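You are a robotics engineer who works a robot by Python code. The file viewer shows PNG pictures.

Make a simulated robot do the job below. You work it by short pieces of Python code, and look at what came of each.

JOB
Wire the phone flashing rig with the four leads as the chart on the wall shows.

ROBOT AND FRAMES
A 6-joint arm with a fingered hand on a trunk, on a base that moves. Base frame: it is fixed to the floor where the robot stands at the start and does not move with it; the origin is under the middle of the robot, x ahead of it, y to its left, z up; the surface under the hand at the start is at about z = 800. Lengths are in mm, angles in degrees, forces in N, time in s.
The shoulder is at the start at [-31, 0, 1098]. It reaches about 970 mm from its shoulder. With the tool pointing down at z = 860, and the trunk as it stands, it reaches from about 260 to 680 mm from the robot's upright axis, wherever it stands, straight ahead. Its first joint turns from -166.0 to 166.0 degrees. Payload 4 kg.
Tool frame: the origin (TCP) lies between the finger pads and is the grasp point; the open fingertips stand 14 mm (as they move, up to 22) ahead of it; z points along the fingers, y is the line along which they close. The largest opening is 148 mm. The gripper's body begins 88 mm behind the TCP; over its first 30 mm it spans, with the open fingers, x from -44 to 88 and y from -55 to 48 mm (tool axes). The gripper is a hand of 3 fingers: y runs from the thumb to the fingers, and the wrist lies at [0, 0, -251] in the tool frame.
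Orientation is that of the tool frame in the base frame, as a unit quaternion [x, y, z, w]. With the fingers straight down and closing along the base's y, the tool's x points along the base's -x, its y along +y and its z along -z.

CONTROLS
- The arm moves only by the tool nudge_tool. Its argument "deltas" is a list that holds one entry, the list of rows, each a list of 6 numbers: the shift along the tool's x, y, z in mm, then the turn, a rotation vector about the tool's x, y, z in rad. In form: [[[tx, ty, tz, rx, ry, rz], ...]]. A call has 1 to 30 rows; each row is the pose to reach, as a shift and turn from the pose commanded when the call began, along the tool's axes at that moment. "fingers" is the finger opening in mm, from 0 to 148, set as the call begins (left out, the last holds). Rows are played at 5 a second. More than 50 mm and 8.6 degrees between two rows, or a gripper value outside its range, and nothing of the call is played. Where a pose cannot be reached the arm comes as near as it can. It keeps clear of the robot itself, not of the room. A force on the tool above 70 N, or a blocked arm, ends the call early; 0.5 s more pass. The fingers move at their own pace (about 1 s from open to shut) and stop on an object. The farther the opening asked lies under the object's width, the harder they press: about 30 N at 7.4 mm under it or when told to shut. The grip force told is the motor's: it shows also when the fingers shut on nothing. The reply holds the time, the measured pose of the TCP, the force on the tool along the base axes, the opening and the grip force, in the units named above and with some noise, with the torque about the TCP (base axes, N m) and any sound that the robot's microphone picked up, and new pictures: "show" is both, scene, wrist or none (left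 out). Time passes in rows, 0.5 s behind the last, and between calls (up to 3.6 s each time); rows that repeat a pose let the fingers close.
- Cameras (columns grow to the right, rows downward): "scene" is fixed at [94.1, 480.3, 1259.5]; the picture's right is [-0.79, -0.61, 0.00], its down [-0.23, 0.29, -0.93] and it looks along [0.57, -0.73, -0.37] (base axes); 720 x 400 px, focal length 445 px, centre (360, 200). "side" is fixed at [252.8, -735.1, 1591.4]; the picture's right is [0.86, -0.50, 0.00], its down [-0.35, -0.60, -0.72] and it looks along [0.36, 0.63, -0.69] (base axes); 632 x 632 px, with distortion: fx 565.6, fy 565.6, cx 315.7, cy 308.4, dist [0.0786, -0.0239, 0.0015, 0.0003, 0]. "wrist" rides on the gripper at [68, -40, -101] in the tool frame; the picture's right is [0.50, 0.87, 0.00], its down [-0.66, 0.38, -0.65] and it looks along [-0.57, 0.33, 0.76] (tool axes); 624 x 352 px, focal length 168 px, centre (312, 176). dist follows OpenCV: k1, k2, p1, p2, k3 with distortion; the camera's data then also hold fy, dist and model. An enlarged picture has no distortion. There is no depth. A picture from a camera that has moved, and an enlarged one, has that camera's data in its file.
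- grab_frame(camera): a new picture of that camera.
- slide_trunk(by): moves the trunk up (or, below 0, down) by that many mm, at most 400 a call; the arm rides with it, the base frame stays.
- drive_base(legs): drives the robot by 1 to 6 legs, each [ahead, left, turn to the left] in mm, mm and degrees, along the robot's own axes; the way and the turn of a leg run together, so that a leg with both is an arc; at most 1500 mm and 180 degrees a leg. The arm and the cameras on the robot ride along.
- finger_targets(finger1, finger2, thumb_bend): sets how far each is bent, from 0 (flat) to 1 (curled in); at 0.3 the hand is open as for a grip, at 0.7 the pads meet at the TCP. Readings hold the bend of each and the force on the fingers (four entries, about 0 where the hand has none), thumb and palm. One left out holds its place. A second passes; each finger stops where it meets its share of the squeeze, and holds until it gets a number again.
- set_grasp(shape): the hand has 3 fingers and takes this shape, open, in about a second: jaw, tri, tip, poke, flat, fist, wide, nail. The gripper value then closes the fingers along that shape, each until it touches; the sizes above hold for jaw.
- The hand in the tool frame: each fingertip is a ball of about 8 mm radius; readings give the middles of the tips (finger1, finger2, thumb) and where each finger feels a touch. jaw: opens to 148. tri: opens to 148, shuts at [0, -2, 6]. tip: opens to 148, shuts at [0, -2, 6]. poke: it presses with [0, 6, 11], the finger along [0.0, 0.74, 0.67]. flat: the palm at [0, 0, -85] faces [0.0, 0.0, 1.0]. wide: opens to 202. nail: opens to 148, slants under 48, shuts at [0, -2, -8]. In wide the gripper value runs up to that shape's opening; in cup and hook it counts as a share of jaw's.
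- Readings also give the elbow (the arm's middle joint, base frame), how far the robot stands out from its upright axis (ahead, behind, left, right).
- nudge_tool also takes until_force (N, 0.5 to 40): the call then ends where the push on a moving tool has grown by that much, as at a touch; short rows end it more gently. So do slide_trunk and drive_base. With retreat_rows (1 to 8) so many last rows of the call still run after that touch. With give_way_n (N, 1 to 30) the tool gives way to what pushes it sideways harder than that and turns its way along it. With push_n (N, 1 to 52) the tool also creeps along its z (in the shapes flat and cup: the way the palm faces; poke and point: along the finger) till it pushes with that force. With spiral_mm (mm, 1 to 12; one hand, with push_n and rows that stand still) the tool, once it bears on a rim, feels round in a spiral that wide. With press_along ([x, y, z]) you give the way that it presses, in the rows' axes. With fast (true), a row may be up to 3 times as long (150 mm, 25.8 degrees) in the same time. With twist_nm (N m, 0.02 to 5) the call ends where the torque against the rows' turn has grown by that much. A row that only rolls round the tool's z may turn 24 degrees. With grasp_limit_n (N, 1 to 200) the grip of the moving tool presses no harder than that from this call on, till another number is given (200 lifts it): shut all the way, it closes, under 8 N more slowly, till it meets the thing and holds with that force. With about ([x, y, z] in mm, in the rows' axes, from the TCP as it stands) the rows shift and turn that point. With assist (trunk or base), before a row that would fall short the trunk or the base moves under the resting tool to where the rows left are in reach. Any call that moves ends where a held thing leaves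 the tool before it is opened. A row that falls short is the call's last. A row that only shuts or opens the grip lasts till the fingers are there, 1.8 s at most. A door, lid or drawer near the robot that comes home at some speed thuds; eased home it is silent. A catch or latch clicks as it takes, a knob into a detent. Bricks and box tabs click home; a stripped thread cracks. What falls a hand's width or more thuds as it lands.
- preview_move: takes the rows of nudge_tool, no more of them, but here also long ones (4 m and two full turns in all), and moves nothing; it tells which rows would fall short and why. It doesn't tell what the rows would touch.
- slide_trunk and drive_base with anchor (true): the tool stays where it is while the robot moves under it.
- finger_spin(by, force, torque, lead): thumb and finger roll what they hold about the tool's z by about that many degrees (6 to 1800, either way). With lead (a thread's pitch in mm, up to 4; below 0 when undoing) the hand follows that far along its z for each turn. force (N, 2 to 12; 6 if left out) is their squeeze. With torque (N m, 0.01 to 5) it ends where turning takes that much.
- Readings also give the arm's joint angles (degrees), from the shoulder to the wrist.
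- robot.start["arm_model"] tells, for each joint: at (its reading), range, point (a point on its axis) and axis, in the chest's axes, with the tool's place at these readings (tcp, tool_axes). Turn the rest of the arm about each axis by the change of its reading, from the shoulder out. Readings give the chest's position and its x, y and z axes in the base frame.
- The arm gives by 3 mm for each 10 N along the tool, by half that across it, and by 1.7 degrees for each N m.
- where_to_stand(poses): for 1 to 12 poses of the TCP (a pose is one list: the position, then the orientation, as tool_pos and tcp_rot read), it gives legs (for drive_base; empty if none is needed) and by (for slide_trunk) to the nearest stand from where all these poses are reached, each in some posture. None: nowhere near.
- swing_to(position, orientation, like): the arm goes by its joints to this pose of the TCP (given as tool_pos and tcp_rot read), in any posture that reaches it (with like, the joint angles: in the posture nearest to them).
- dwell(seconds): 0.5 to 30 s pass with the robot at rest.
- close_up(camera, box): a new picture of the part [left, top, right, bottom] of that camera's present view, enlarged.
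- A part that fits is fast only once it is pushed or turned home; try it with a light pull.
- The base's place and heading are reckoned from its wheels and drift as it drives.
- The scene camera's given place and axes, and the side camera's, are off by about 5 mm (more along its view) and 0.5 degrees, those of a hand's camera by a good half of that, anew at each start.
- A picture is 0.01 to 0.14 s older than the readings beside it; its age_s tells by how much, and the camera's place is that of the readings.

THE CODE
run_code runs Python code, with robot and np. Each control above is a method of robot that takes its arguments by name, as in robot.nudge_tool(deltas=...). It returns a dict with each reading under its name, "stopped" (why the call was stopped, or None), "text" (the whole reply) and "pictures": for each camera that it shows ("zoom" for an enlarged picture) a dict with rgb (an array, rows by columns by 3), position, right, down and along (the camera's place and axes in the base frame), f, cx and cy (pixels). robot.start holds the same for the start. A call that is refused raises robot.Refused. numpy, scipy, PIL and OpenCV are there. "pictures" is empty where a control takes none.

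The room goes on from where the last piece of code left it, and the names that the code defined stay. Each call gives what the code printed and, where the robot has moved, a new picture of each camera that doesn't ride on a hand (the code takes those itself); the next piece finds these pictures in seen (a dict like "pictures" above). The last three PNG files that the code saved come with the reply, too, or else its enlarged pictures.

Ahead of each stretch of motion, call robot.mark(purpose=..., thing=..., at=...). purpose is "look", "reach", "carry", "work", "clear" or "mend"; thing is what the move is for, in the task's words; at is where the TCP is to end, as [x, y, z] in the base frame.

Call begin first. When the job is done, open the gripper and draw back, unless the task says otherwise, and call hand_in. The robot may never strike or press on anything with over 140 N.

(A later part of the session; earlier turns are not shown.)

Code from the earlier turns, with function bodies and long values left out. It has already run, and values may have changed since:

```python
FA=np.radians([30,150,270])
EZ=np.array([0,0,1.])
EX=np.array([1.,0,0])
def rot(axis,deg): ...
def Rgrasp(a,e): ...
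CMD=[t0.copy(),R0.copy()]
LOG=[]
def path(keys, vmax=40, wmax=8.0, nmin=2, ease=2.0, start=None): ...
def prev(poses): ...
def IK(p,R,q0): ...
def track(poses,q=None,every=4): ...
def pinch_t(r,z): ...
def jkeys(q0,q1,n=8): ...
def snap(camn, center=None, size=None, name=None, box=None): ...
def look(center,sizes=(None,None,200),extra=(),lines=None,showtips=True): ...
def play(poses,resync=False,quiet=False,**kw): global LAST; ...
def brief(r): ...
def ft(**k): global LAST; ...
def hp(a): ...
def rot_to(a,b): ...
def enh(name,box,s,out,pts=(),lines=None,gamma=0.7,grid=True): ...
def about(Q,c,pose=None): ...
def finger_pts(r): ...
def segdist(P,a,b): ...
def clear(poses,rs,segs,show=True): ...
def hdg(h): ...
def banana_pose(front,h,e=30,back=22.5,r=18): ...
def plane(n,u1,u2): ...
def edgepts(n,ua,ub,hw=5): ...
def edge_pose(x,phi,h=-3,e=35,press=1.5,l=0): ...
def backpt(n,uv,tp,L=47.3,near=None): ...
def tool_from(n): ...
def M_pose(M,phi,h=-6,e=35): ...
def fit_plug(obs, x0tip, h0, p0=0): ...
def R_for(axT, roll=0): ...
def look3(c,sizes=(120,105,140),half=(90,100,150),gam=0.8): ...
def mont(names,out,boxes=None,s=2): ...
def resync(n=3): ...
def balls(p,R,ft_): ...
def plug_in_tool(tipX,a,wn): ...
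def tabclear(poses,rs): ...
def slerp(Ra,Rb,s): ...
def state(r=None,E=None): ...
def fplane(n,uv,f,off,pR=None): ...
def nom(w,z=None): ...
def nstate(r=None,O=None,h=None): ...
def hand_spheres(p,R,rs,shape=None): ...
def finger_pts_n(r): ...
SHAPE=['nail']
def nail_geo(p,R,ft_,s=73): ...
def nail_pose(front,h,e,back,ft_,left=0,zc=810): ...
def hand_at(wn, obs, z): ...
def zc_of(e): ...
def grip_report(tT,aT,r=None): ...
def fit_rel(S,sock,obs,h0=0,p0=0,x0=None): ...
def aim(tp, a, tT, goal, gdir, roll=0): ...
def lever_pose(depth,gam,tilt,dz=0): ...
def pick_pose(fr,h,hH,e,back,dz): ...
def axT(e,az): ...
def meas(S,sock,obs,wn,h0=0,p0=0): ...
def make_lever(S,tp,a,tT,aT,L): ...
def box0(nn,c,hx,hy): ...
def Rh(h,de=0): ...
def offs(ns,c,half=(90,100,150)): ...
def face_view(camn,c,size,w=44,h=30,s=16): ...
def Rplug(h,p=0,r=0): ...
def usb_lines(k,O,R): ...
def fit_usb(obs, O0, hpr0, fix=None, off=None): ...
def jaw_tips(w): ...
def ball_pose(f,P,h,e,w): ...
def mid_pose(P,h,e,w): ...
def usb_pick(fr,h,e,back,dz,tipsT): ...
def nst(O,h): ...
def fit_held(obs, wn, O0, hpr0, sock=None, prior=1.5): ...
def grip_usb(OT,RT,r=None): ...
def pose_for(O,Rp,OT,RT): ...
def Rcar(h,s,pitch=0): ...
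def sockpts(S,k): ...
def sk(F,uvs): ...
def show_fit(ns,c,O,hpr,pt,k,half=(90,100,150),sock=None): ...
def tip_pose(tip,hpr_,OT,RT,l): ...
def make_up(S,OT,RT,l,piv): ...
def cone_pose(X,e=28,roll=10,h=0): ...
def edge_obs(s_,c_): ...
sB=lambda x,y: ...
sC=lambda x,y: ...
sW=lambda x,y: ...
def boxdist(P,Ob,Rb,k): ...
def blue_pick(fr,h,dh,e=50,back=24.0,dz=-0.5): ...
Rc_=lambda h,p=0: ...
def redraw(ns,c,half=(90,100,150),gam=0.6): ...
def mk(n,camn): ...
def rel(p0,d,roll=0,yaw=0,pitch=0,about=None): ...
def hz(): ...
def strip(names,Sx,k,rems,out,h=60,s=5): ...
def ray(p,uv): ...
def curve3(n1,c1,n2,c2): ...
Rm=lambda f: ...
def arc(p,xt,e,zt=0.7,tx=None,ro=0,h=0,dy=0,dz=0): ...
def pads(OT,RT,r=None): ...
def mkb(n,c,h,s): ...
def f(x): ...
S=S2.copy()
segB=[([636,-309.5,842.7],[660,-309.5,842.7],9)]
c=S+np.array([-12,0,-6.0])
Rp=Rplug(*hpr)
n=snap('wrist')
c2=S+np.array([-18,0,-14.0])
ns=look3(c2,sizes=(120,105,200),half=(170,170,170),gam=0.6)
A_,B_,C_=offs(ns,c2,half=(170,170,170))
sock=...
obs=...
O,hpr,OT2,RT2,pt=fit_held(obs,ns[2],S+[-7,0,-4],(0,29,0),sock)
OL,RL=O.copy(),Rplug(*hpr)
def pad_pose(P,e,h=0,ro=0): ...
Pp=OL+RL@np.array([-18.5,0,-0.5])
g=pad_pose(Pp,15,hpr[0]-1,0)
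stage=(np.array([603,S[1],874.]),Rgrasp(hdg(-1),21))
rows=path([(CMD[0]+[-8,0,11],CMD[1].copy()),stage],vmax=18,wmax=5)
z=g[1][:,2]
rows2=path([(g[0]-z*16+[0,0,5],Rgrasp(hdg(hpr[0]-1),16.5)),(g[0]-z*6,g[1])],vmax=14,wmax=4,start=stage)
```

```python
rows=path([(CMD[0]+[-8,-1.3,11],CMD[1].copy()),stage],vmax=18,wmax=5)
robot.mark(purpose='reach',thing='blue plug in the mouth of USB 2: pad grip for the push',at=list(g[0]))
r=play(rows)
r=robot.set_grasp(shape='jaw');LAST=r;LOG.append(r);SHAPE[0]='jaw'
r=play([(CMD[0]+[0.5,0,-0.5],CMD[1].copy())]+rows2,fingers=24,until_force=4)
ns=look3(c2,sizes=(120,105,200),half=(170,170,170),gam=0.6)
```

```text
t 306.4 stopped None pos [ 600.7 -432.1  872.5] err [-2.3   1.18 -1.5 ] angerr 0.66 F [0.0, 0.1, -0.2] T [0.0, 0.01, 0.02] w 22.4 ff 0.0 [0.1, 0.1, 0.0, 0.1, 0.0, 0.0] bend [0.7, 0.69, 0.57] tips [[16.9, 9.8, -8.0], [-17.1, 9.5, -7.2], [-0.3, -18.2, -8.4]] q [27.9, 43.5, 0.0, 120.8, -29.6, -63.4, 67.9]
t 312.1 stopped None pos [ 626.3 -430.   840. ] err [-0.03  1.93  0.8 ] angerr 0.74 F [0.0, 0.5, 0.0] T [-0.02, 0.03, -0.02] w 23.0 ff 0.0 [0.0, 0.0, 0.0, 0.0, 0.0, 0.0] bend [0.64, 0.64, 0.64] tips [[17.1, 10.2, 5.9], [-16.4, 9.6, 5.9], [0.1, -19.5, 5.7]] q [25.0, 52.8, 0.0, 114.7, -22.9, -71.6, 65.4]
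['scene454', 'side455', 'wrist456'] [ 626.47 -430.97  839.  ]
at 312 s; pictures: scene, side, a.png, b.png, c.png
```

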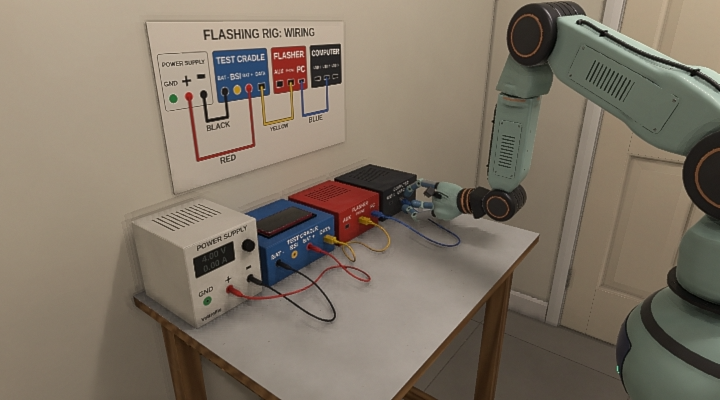

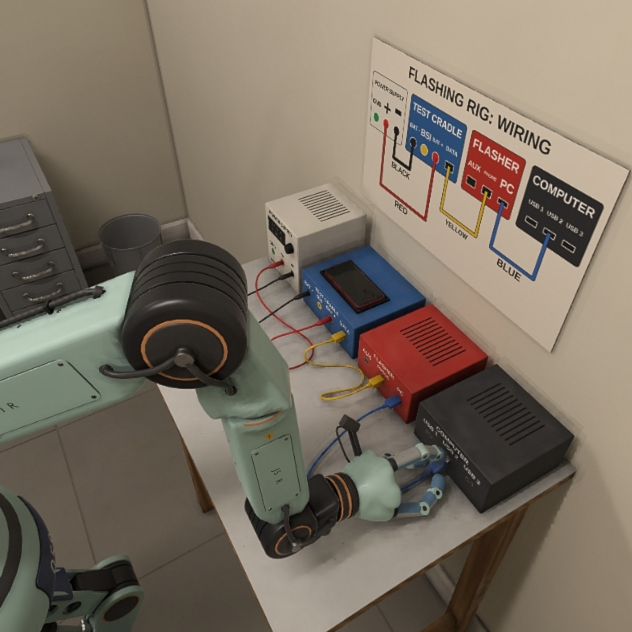

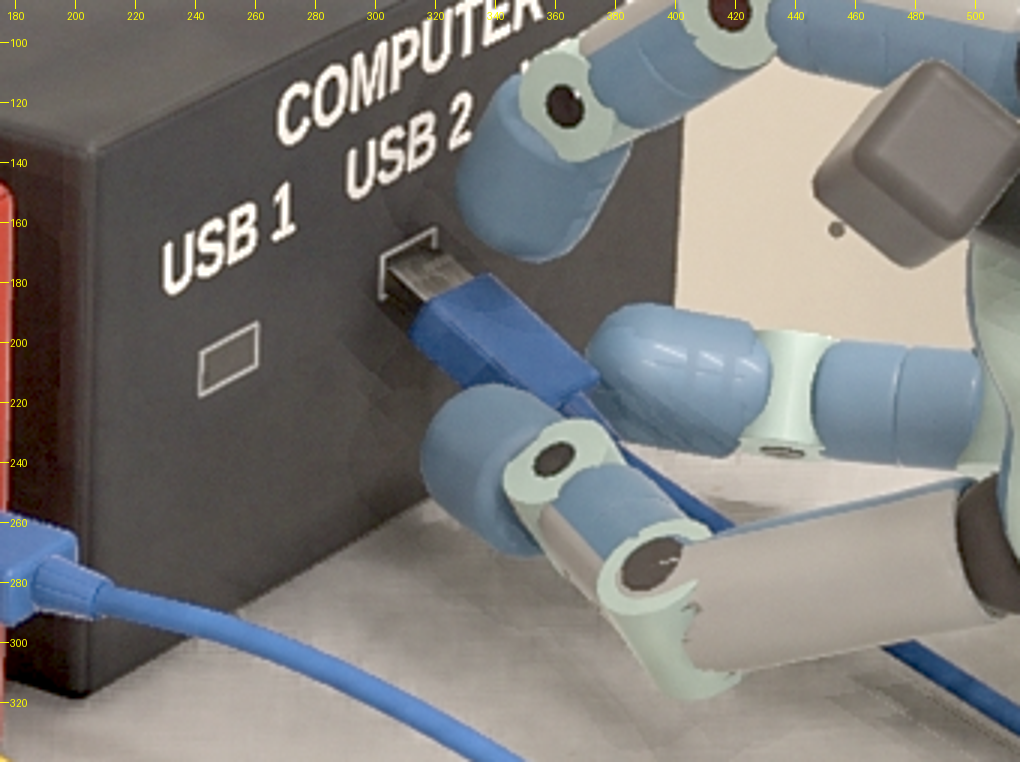

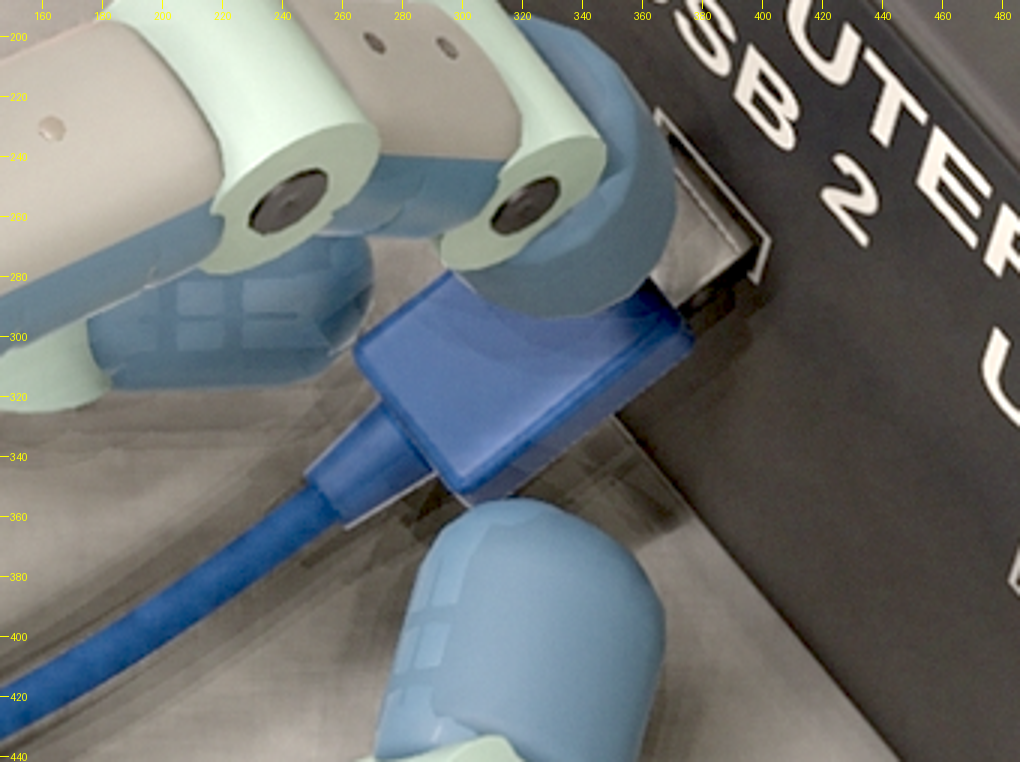

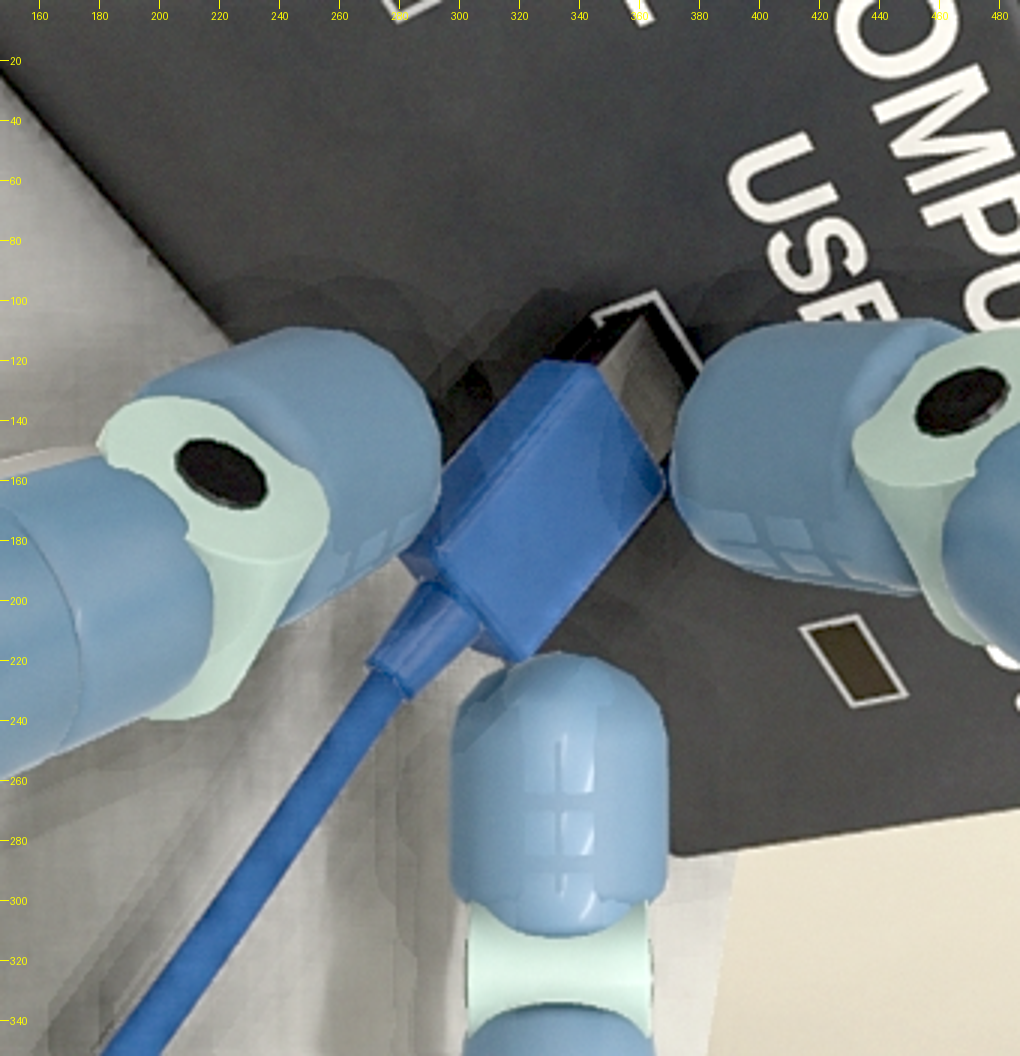

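```python
A_,B_,C_=offs(ns,c2,half=(170,170,170))
sock=sk(A_,[(379,258),(438,227),None,(378,302)])+sk(B_,[(660,105),(771,240),(756,285),None])+sk(C_,[(656,289),None,None,(590,315)])
obs=[A_(409,335)+((-0.3,7.5,-3.65),),A_(491,274)+((-0.3,-7.5,3.65),),A_(600,377)+((-22.9,-7.5,3.65),),A_(425,303)+((-0.3,7.5,3.65),),
B_(697,342)+((-0.3,-7.5,-3.65),),B_(353,352)+((-22.9,7.5,3.65),),B_(461,492)+((-22.9,-7.5,3.65),),B_(325,500)+((-32.2,0,0),),
C_(540,360)+((-0.3,7.5,-3.65),),C_(592,364)+((-0.3,7.5,3.65),),C_(666,487)+((-0.3,-7.5,3.65),),C_(526,660)+((-22.9,-7.5,3.65),),C_(390,681)+((-32.2,0,0),),C_(398,557)+((-22.9,7.5,-3.65),),C_(636,326)+((7.4,6,2.25),)]
O,hpr,OT2,RT2,pt=fit_held(obs,ns[2],OL,(0,29,0),sock)
Rp=Rplug(*hpr);pads(OT2,RT2)
u_=np.array([np.cos(FA[0]),np.sin(FA[0]),0])
Xg=O+Rp@np.array([-18.5,0,-0.4])-CMD[1]@(-7.5*u_+5.5*EZ);d=Xg-pt;print(d)
if np.linalg.norm(d)<8 and np.linalg.norm(O-OL)<1.5:
    CMD[0]=pt.copy()
    r=play([(pt+d*np.array([0.5,0.8,0.5]),CMD[1].copy()),(Xg,CMD[1].copy())],until_force=3)
    r=play([(Xg,CMD[1].copy())]*3,fingers=8,grasp_limit_n=4)
    ns=look3(c2,sizes=(120,105,200),half=(170,170,170),gam=0.6)
```

```text
O [ 651.33 -433.1   838.4 ] h,p,r [-1.96 27.92  1.03] hand [ 625.33 -431.6   840.36] vs CMD [-1.    0.33  1.17] 
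res [-0.3  1.3 -0.9 -0.1  0.7 -0.4  1.7 -0.2 -0.5  0.8 -0.7 -1.   0.1  0.1  1.4  0.4 -0.1  0.8  0.   0.8  0.5 -0.2  0.3  1.3  1.   0.5 -2.1 -3.4  0.5 -1.2  0.3  0.7 -0.4  0.3 -0.5  0.2  0.5]
in tool O [ 4.22  2.38 25.66] axis [0.6  0.32 0.73] off z 42.9
0 ball [-4.39  0.58 27.24] nail [ 1.73  0.13 16.65] touch None
1 ball [-26.69 -17.49   4.22] nail [-16.83 -14.8   -2.51] touch None
2 ball [-26.18  19.23   3.07] nail [-16.46  15.69  -3.48] touch None
[ 6.48 -0.74 -2.31]
t 312.9 stopped None pos [ 633.6 -430.2  835.2] err [ 1.79  2.14 -2.85] angerr 0.74 F [0.3, -0.2, 1.0] T [-0.01, 0.02, 0.0] w 23.0 ff 0.0 [0.0, 0.0, 0.1, 0.1, 0.0, 0.1] bend [0.64, 0.64, 0.64] tips [[17.1, 10.2, 5.9], [-16.4, 9.6, 5.9], [0.1, -19.5, 5.7]] q [24.6, 53.5, 0.0, 113.2, -22.6, -70.9, 65.6]
t 314.2 stopped None pos [ 632.8 -429.9  835.4] err [ 0.99  2.44 -2.65] angerr 0.74 F [-1.7, 0.1, 0.3] T [0.0, 0.0, -0.02] w 13.6 ff 2.5 [1.6, 3.8, 0.0, 0.1, 4.0, 0.1] bend [0.69, 0.65, 0.66] tips [[10.5, 6.0, 4.6], [-13.5, 8.3, 6.6], [-0.1, -15.1, 6.0]] q [24.6, 53.4, 0.0, 113.3, -22.7, -70.9, 65.6]
  extra {'mean force': [-1.07, 0.31, 0.23], 'touch': [[9.3, 2.9, 13.5], [-10.5, 3.2, 6.2], [-3.6, -10.3, 6.9]]}
['scene457', 'side458', 'wrist459'] [ 632.53 -433.04  835.72]
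at 314 s; pictures: scene, side, a.png, b.png, c.png
```

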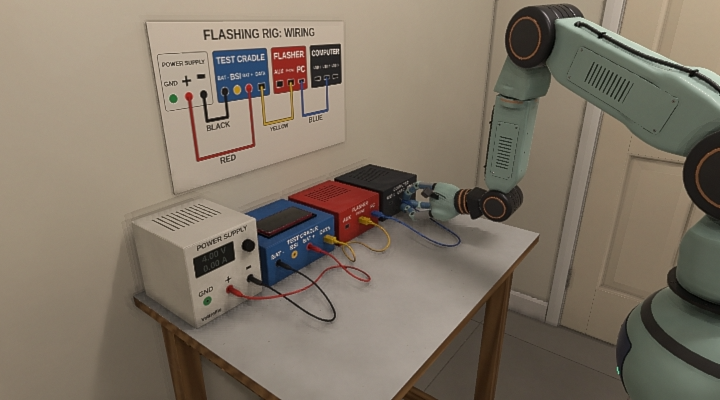

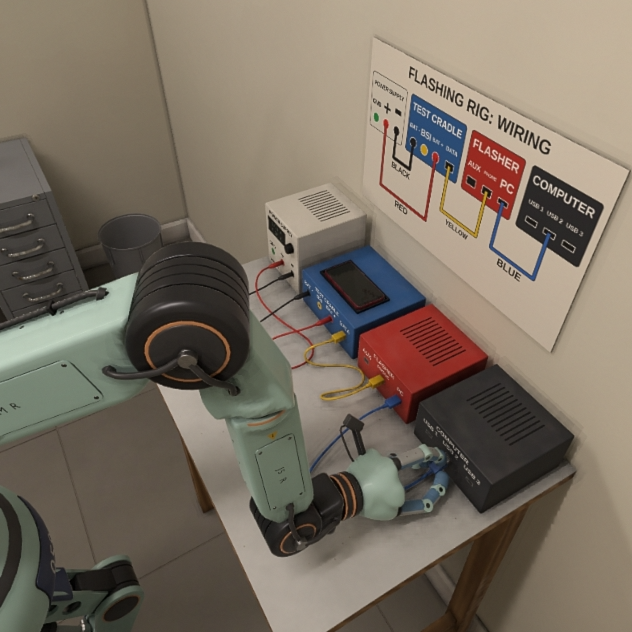

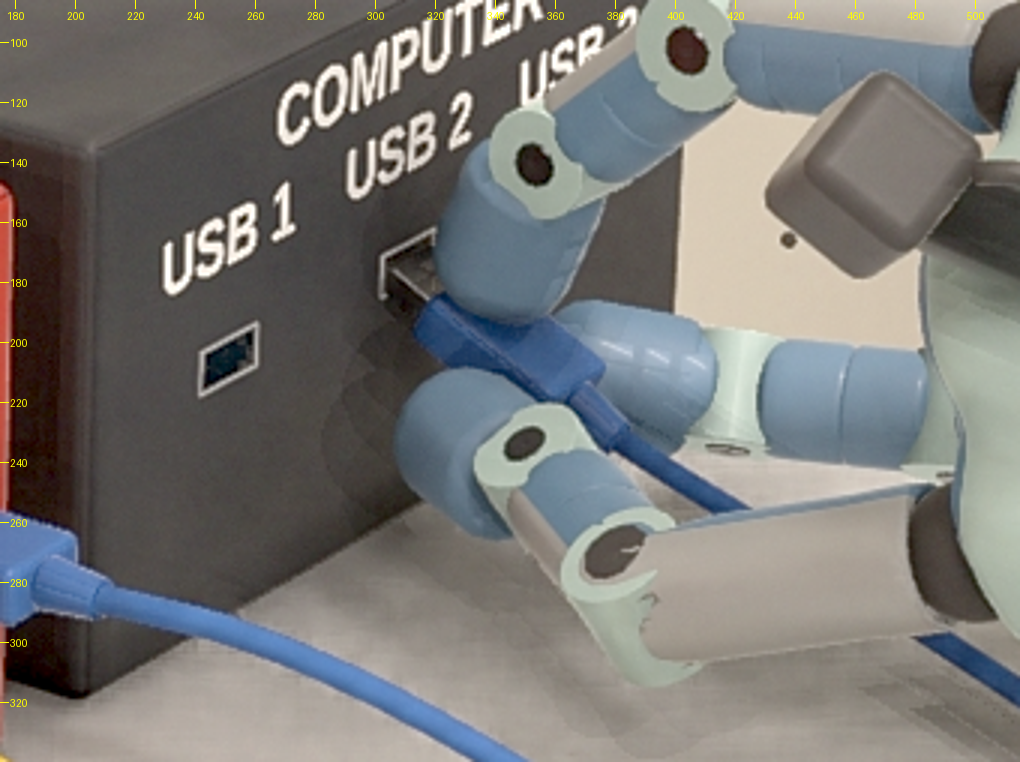

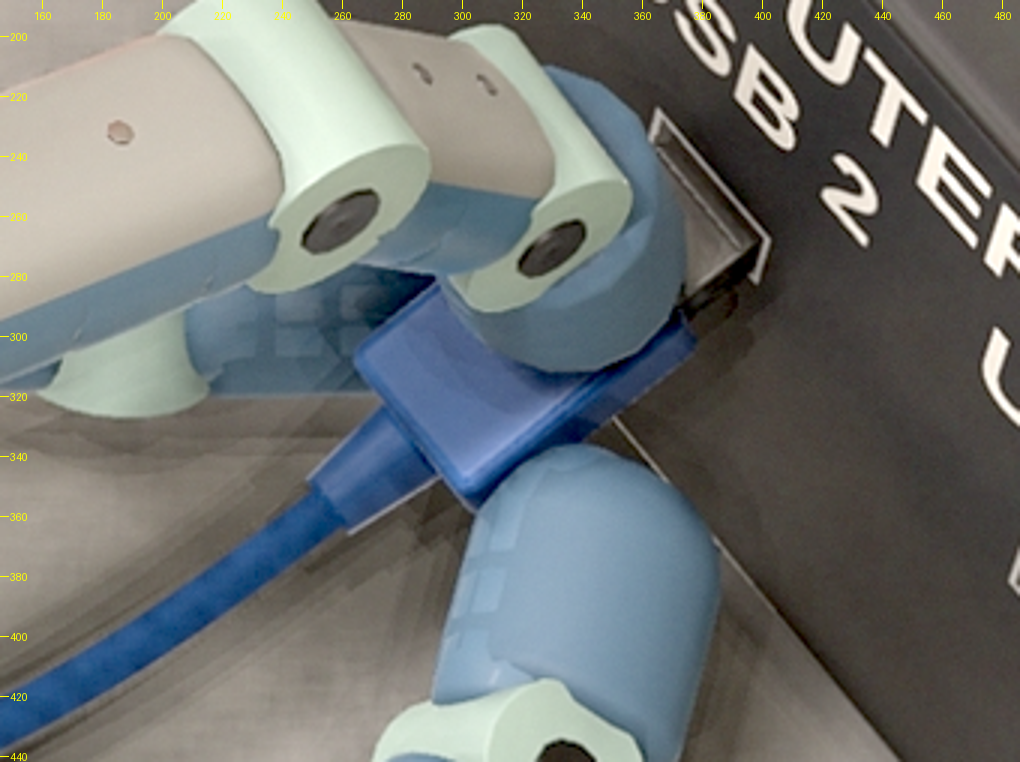

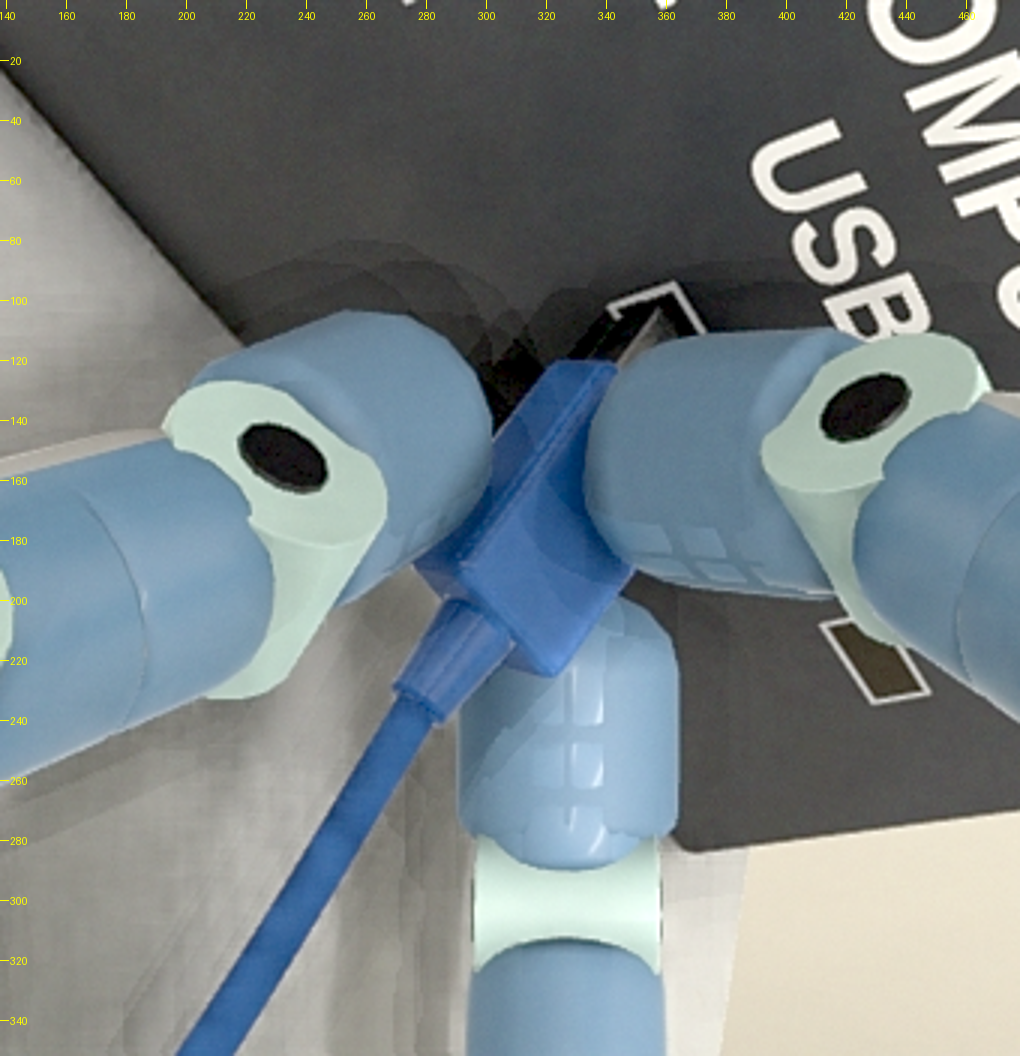

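```python
A_,B_,C_=offs(ns,c2,half=(170,170,170))
sock=sk(A_,[(379,258),(438,227),None,(378,302)])+sk(B_,[(660,105),(771,240),(756,285),None])+sk(C_,[(674,280),None,None,(606,304)])
obs=[A_(414,335)+((-0.3,7.5,-3.65),),A_(606,367)+((-22.9,-7.5,3.65),),A_(430,302)+((-0.3,7.5,3.65),),A_(617,439)+((-32.2,0,0),),
B_(699,342)+((-0.3,-7.5,-3.65),),B_(354,358)+((-22.9,7.5,3.65),),B_(465,493)+((-22.9,-7.5,3.65),),B_(328,507)+((-32.2,0,0),),
C_(555,361)+((-0.3,7.5,-3.65),),C_(612,363)+((-0.3,7.5,3.65),),C_(554,677)+((-22.9,-7.5,3.65),),C_(418,705)+((-32.2,0,0),),C_(414,567)+((-22.9,7.5,-3.65),),C_(461,570)+((-22.9,7.5,3.65),),C_(652,319)+((7.4,6,2.25),)]
O,hpr,OT2,RT2,pt=fit_held(obs,ns[2],OL,(0,29,0),sock)
Rp=Rplug(*hpr);print('tip',O+Rp[:,0]*8.9-S);pads(OT2,RT2)
```

```text
O [ 651.02 -433.32  838.82] h,p,r [-0.07 26.04 -0.75] hand [ 631.73 -431.74  837.15] vs CMD [-0.08  0.6  -0.9 ] 
res [-0.5  1.1  0.7 -0.4  0.9 -0.4  0.7  0.7 -0.9  0.9 -0.6 -1.2  0.4  0.2  1.5  0.3 -0.1  0.3 -0.2  0.5  0.8  0.6  0.6  0.2 -1.5 -2.1 -0.1 -0.2  0.8 -1.2  0.4  0.5 -0.8  0.8 -0.   0.3 -0.4]
in tool O [ 5.52  3.68 18.25] axis [0.59 0.28 0.75] off z 41.2
tip [ 0.72 -0.05 -0.07]
0 ball [-6.92  1.04 15.83] nail [-0.47  0.57  5.44] touch [-1.55  2.72  5.26]
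1 ball [-20.99 -14.1   -2.24] nail [-10.84 -11.59  -8.61] touch [-18.73  -6.65  -2.64]
2 ball [-19.91  16.14  -2.3 ] nail [-10.09  12.42  -8.58] touch [-17.92   8.45  -3.87]
at 314 s; pictures: none, as the robot has not moved
```

```python
OT,RT=OT2,RT2;CMD[0]=pt.copy()
up=make_up(S,OT,RT,8.9,(-18.3,0,-2.8))
seq=[(0.9,0,23.5,-0.6),(1.2,0,20,-0.4),(1.7,3,16,-0.2),(2.1,7,12,0),(2.3,11,8,0),(2.5,15,4,0),(2.6,18.5,0.5,0)]
rows=[up(d,t,0,0,0,p,r_) for d,t,p,r_ in seq]
robot.mark(purpose='work',thing='blue plug into computer USB 2',at=list(rows[-1][0]+[7,0,0]))
r=play(rows,until_force=4)
c=S-EX*10
ns=look3(c,gam=0.55)
```

```text
t 315.9 stopped None pos [ 630.5 -431.7  845.6] err [-0.26  0.11 -3.49] angerr 0.73 F [-1.7, 0.0, -1.5] T [0.03, 0.06, 0.0] w 14.3 ff 3.6 [0.1, 4.8, 0.0, 0.0, 5.7, 0.0] bend [0.71, 0.66, 0.66] tips [[8.3, 3.6, 3.1], [-13.3, 7.6, 5.7], [-0.6, -15.9, 6.2]] q [24.8, 47.7, 0.0, 114.9, -24.7, -60.1, 68.1]
  extra {'touch': [None, [-10.9, 2.9, 5.9], [-3.2, -11.5, 5.8]]}
['scene460', 'side461', 'wrist462'] [ 631.56 -432.72  847.81]
at 316 s; pictures: scene, side, a.png, b.png, c.png
```

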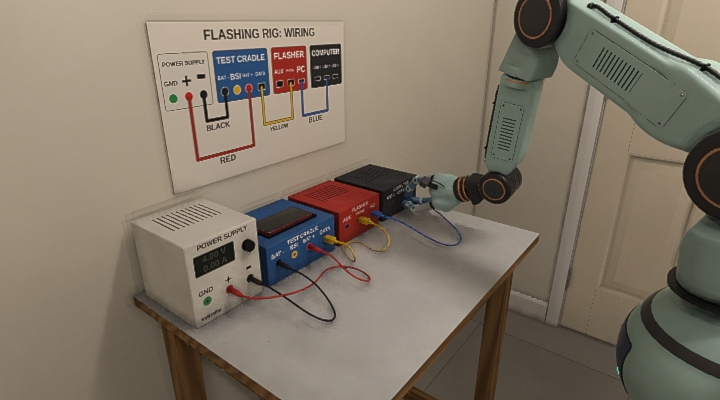

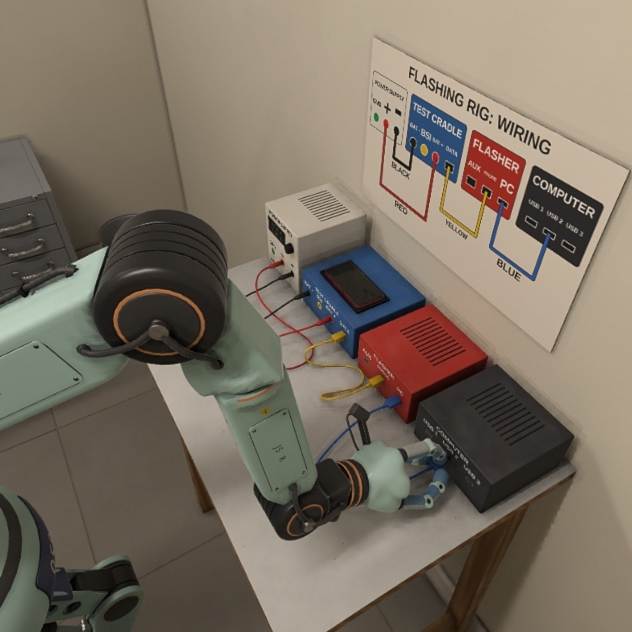

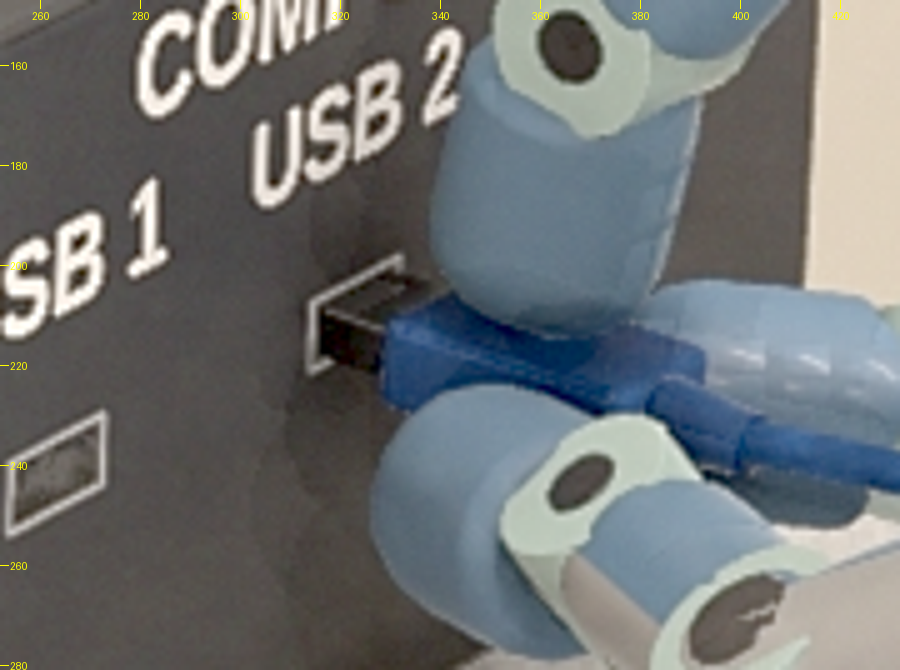

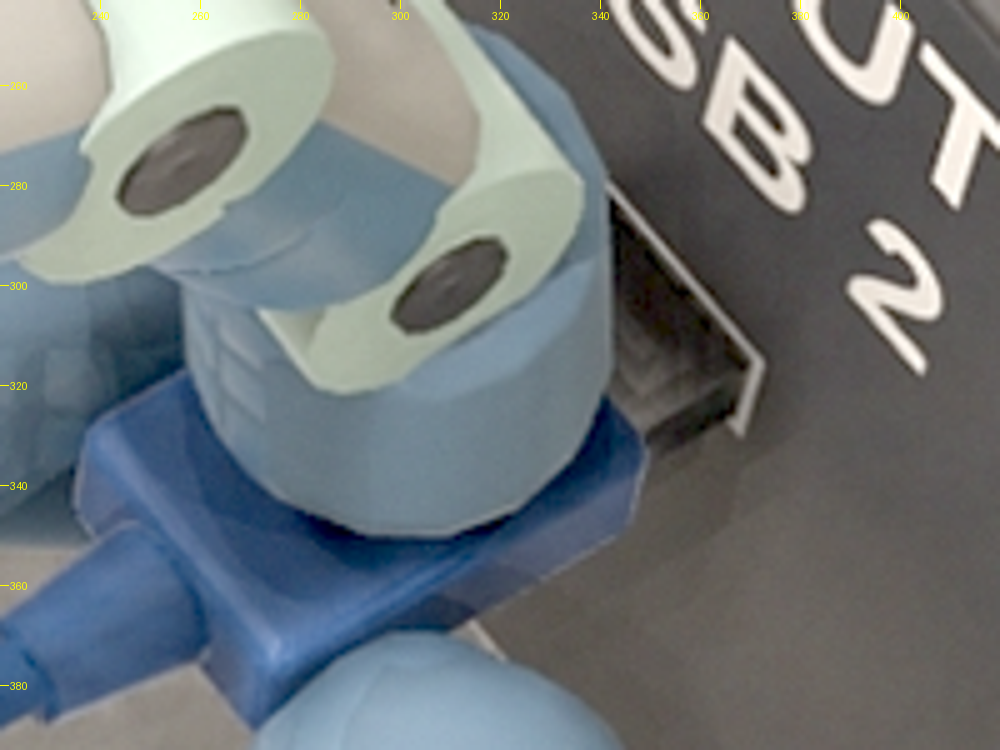

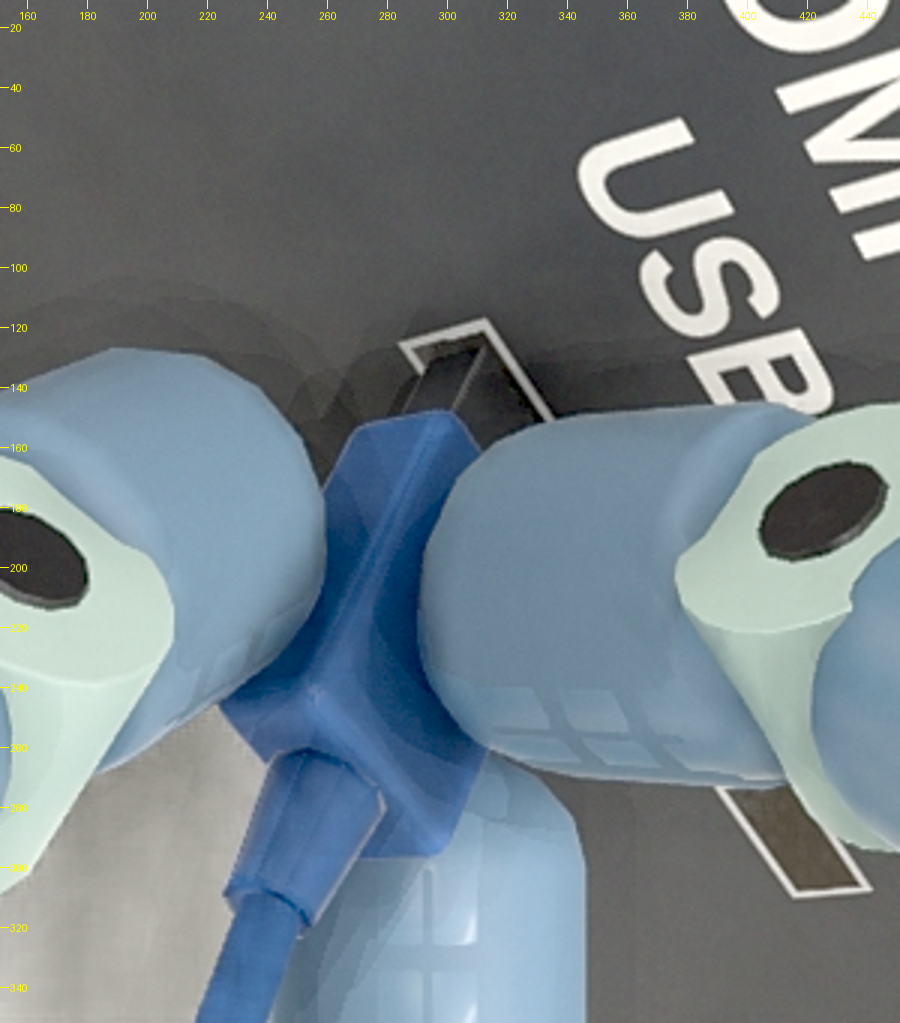

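```python
import inspect
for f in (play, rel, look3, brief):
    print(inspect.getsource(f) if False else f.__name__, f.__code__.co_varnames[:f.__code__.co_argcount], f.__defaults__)
print(CMD, S, c)
print({k:LAST[k] for k in LAST if k not in ('pictures','text')} if isinstance(LAST,dict) else type(LAST))
look3(c)
```

```text
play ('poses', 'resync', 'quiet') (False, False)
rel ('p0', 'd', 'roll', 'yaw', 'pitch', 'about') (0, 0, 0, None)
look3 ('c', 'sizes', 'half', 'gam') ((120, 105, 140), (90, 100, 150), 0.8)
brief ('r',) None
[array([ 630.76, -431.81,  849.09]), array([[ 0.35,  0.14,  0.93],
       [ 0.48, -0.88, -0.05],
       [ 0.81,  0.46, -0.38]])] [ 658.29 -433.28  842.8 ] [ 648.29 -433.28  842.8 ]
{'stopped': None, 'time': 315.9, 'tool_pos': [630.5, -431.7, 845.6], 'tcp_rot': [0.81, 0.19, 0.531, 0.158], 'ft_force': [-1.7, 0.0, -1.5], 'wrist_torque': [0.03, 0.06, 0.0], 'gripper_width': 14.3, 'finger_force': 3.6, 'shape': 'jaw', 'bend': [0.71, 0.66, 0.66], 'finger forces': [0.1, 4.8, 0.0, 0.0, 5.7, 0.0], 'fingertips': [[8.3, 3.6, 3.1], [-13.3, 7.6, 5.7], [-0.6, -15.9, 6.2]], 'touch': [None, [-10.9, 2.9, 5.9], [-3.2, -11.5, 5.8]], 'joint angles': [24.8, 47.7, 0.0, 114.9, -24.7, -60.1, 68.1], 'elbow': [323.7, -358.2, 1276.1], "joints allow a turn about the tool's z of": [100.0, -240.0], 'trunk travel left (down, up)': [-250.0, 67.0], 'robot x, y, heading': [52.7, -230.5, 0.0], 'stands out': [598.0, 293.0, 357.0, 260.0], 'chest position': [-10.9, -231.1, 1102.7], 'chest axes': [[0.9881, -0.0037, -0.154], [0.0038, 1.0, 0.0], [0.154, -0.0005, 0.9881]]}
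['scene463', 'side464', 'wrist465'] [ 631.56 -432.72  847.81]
at 316 s; pictures: a.png, b.png, c.png
```

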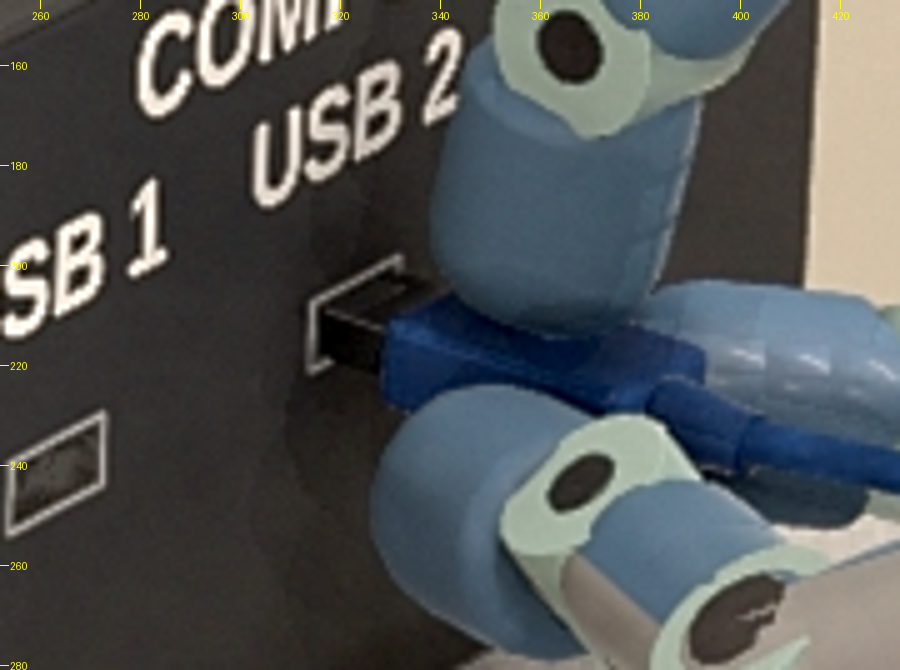

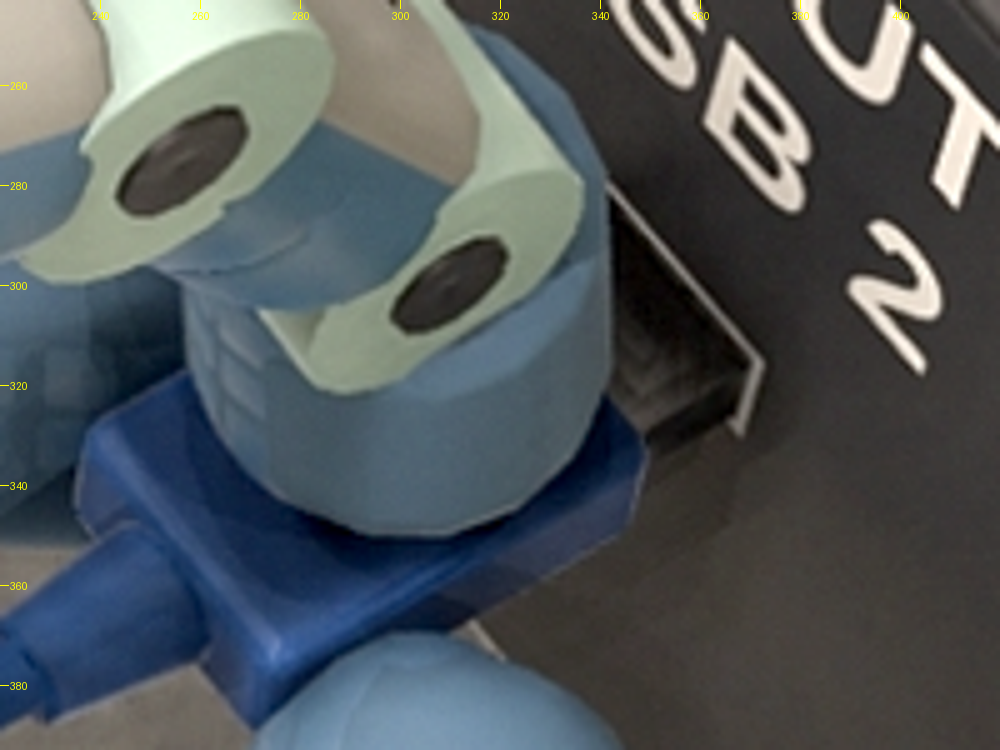

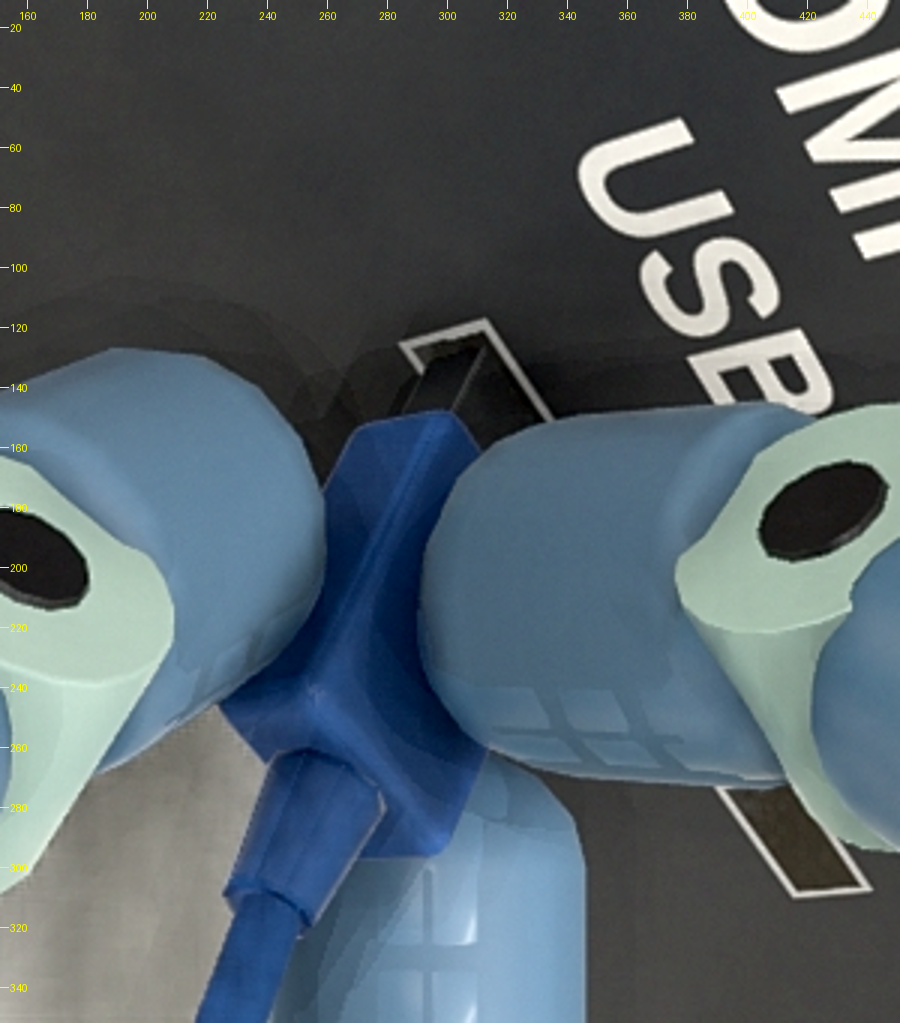

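```python
robot.mark(purpose="work",thing="blue lead's plug into computer USB 2",at=[638,-432,846])
p0=(CMD[0].copy(),CMD[1].copy()); pA0=p0
rows=[rel(p0,(x,0,0)) for x in (0.2,0.8,1.8,3,4.4,5.8,7.2,8.6,10,11.4,12.8,14,15,15.6)]
r=play(rows,until_force=18,fingers=0,grasp_limit_n=18)
print(r.get('heard'), r['stopped'], CMD[0])
look3(c)
```

```text
t 319.3 stopped None pos [ 640.7 -431.5  847.4] err [-5.66  0.31 -1.69] angerr 0.78 F [-14.5, 1.5, 2.1] T [-0.03, 0.07, 0.01] w 13.7 ff 18.4 [12.3, 18.9, 0.0, 0.0, 19.7, 0.0] bend [0.73, 0.66, 0.66] tips [[4.0, 2.2, 1.2], [-12.6, 6.7, 5.0], [-0.7, -14.5, 5.5]] q [24.2, 47.8, 0.0, 113.2, -24.4, -58.4, 68.7]
  extra {'touch': [[1.3, -1.8, 7.7], [-11.7, 3.3, 4.8], [-2.3, -10.1, 6.5]], 'heard': 'snap'}
snap None [ 646.36 -431.81  849.09]
['scene466', 'side467', 'wrist468'] [ 639.83 -433.51  847.77]
at 319 s; pictures: scene, side, a.png, b.png, c.png
```

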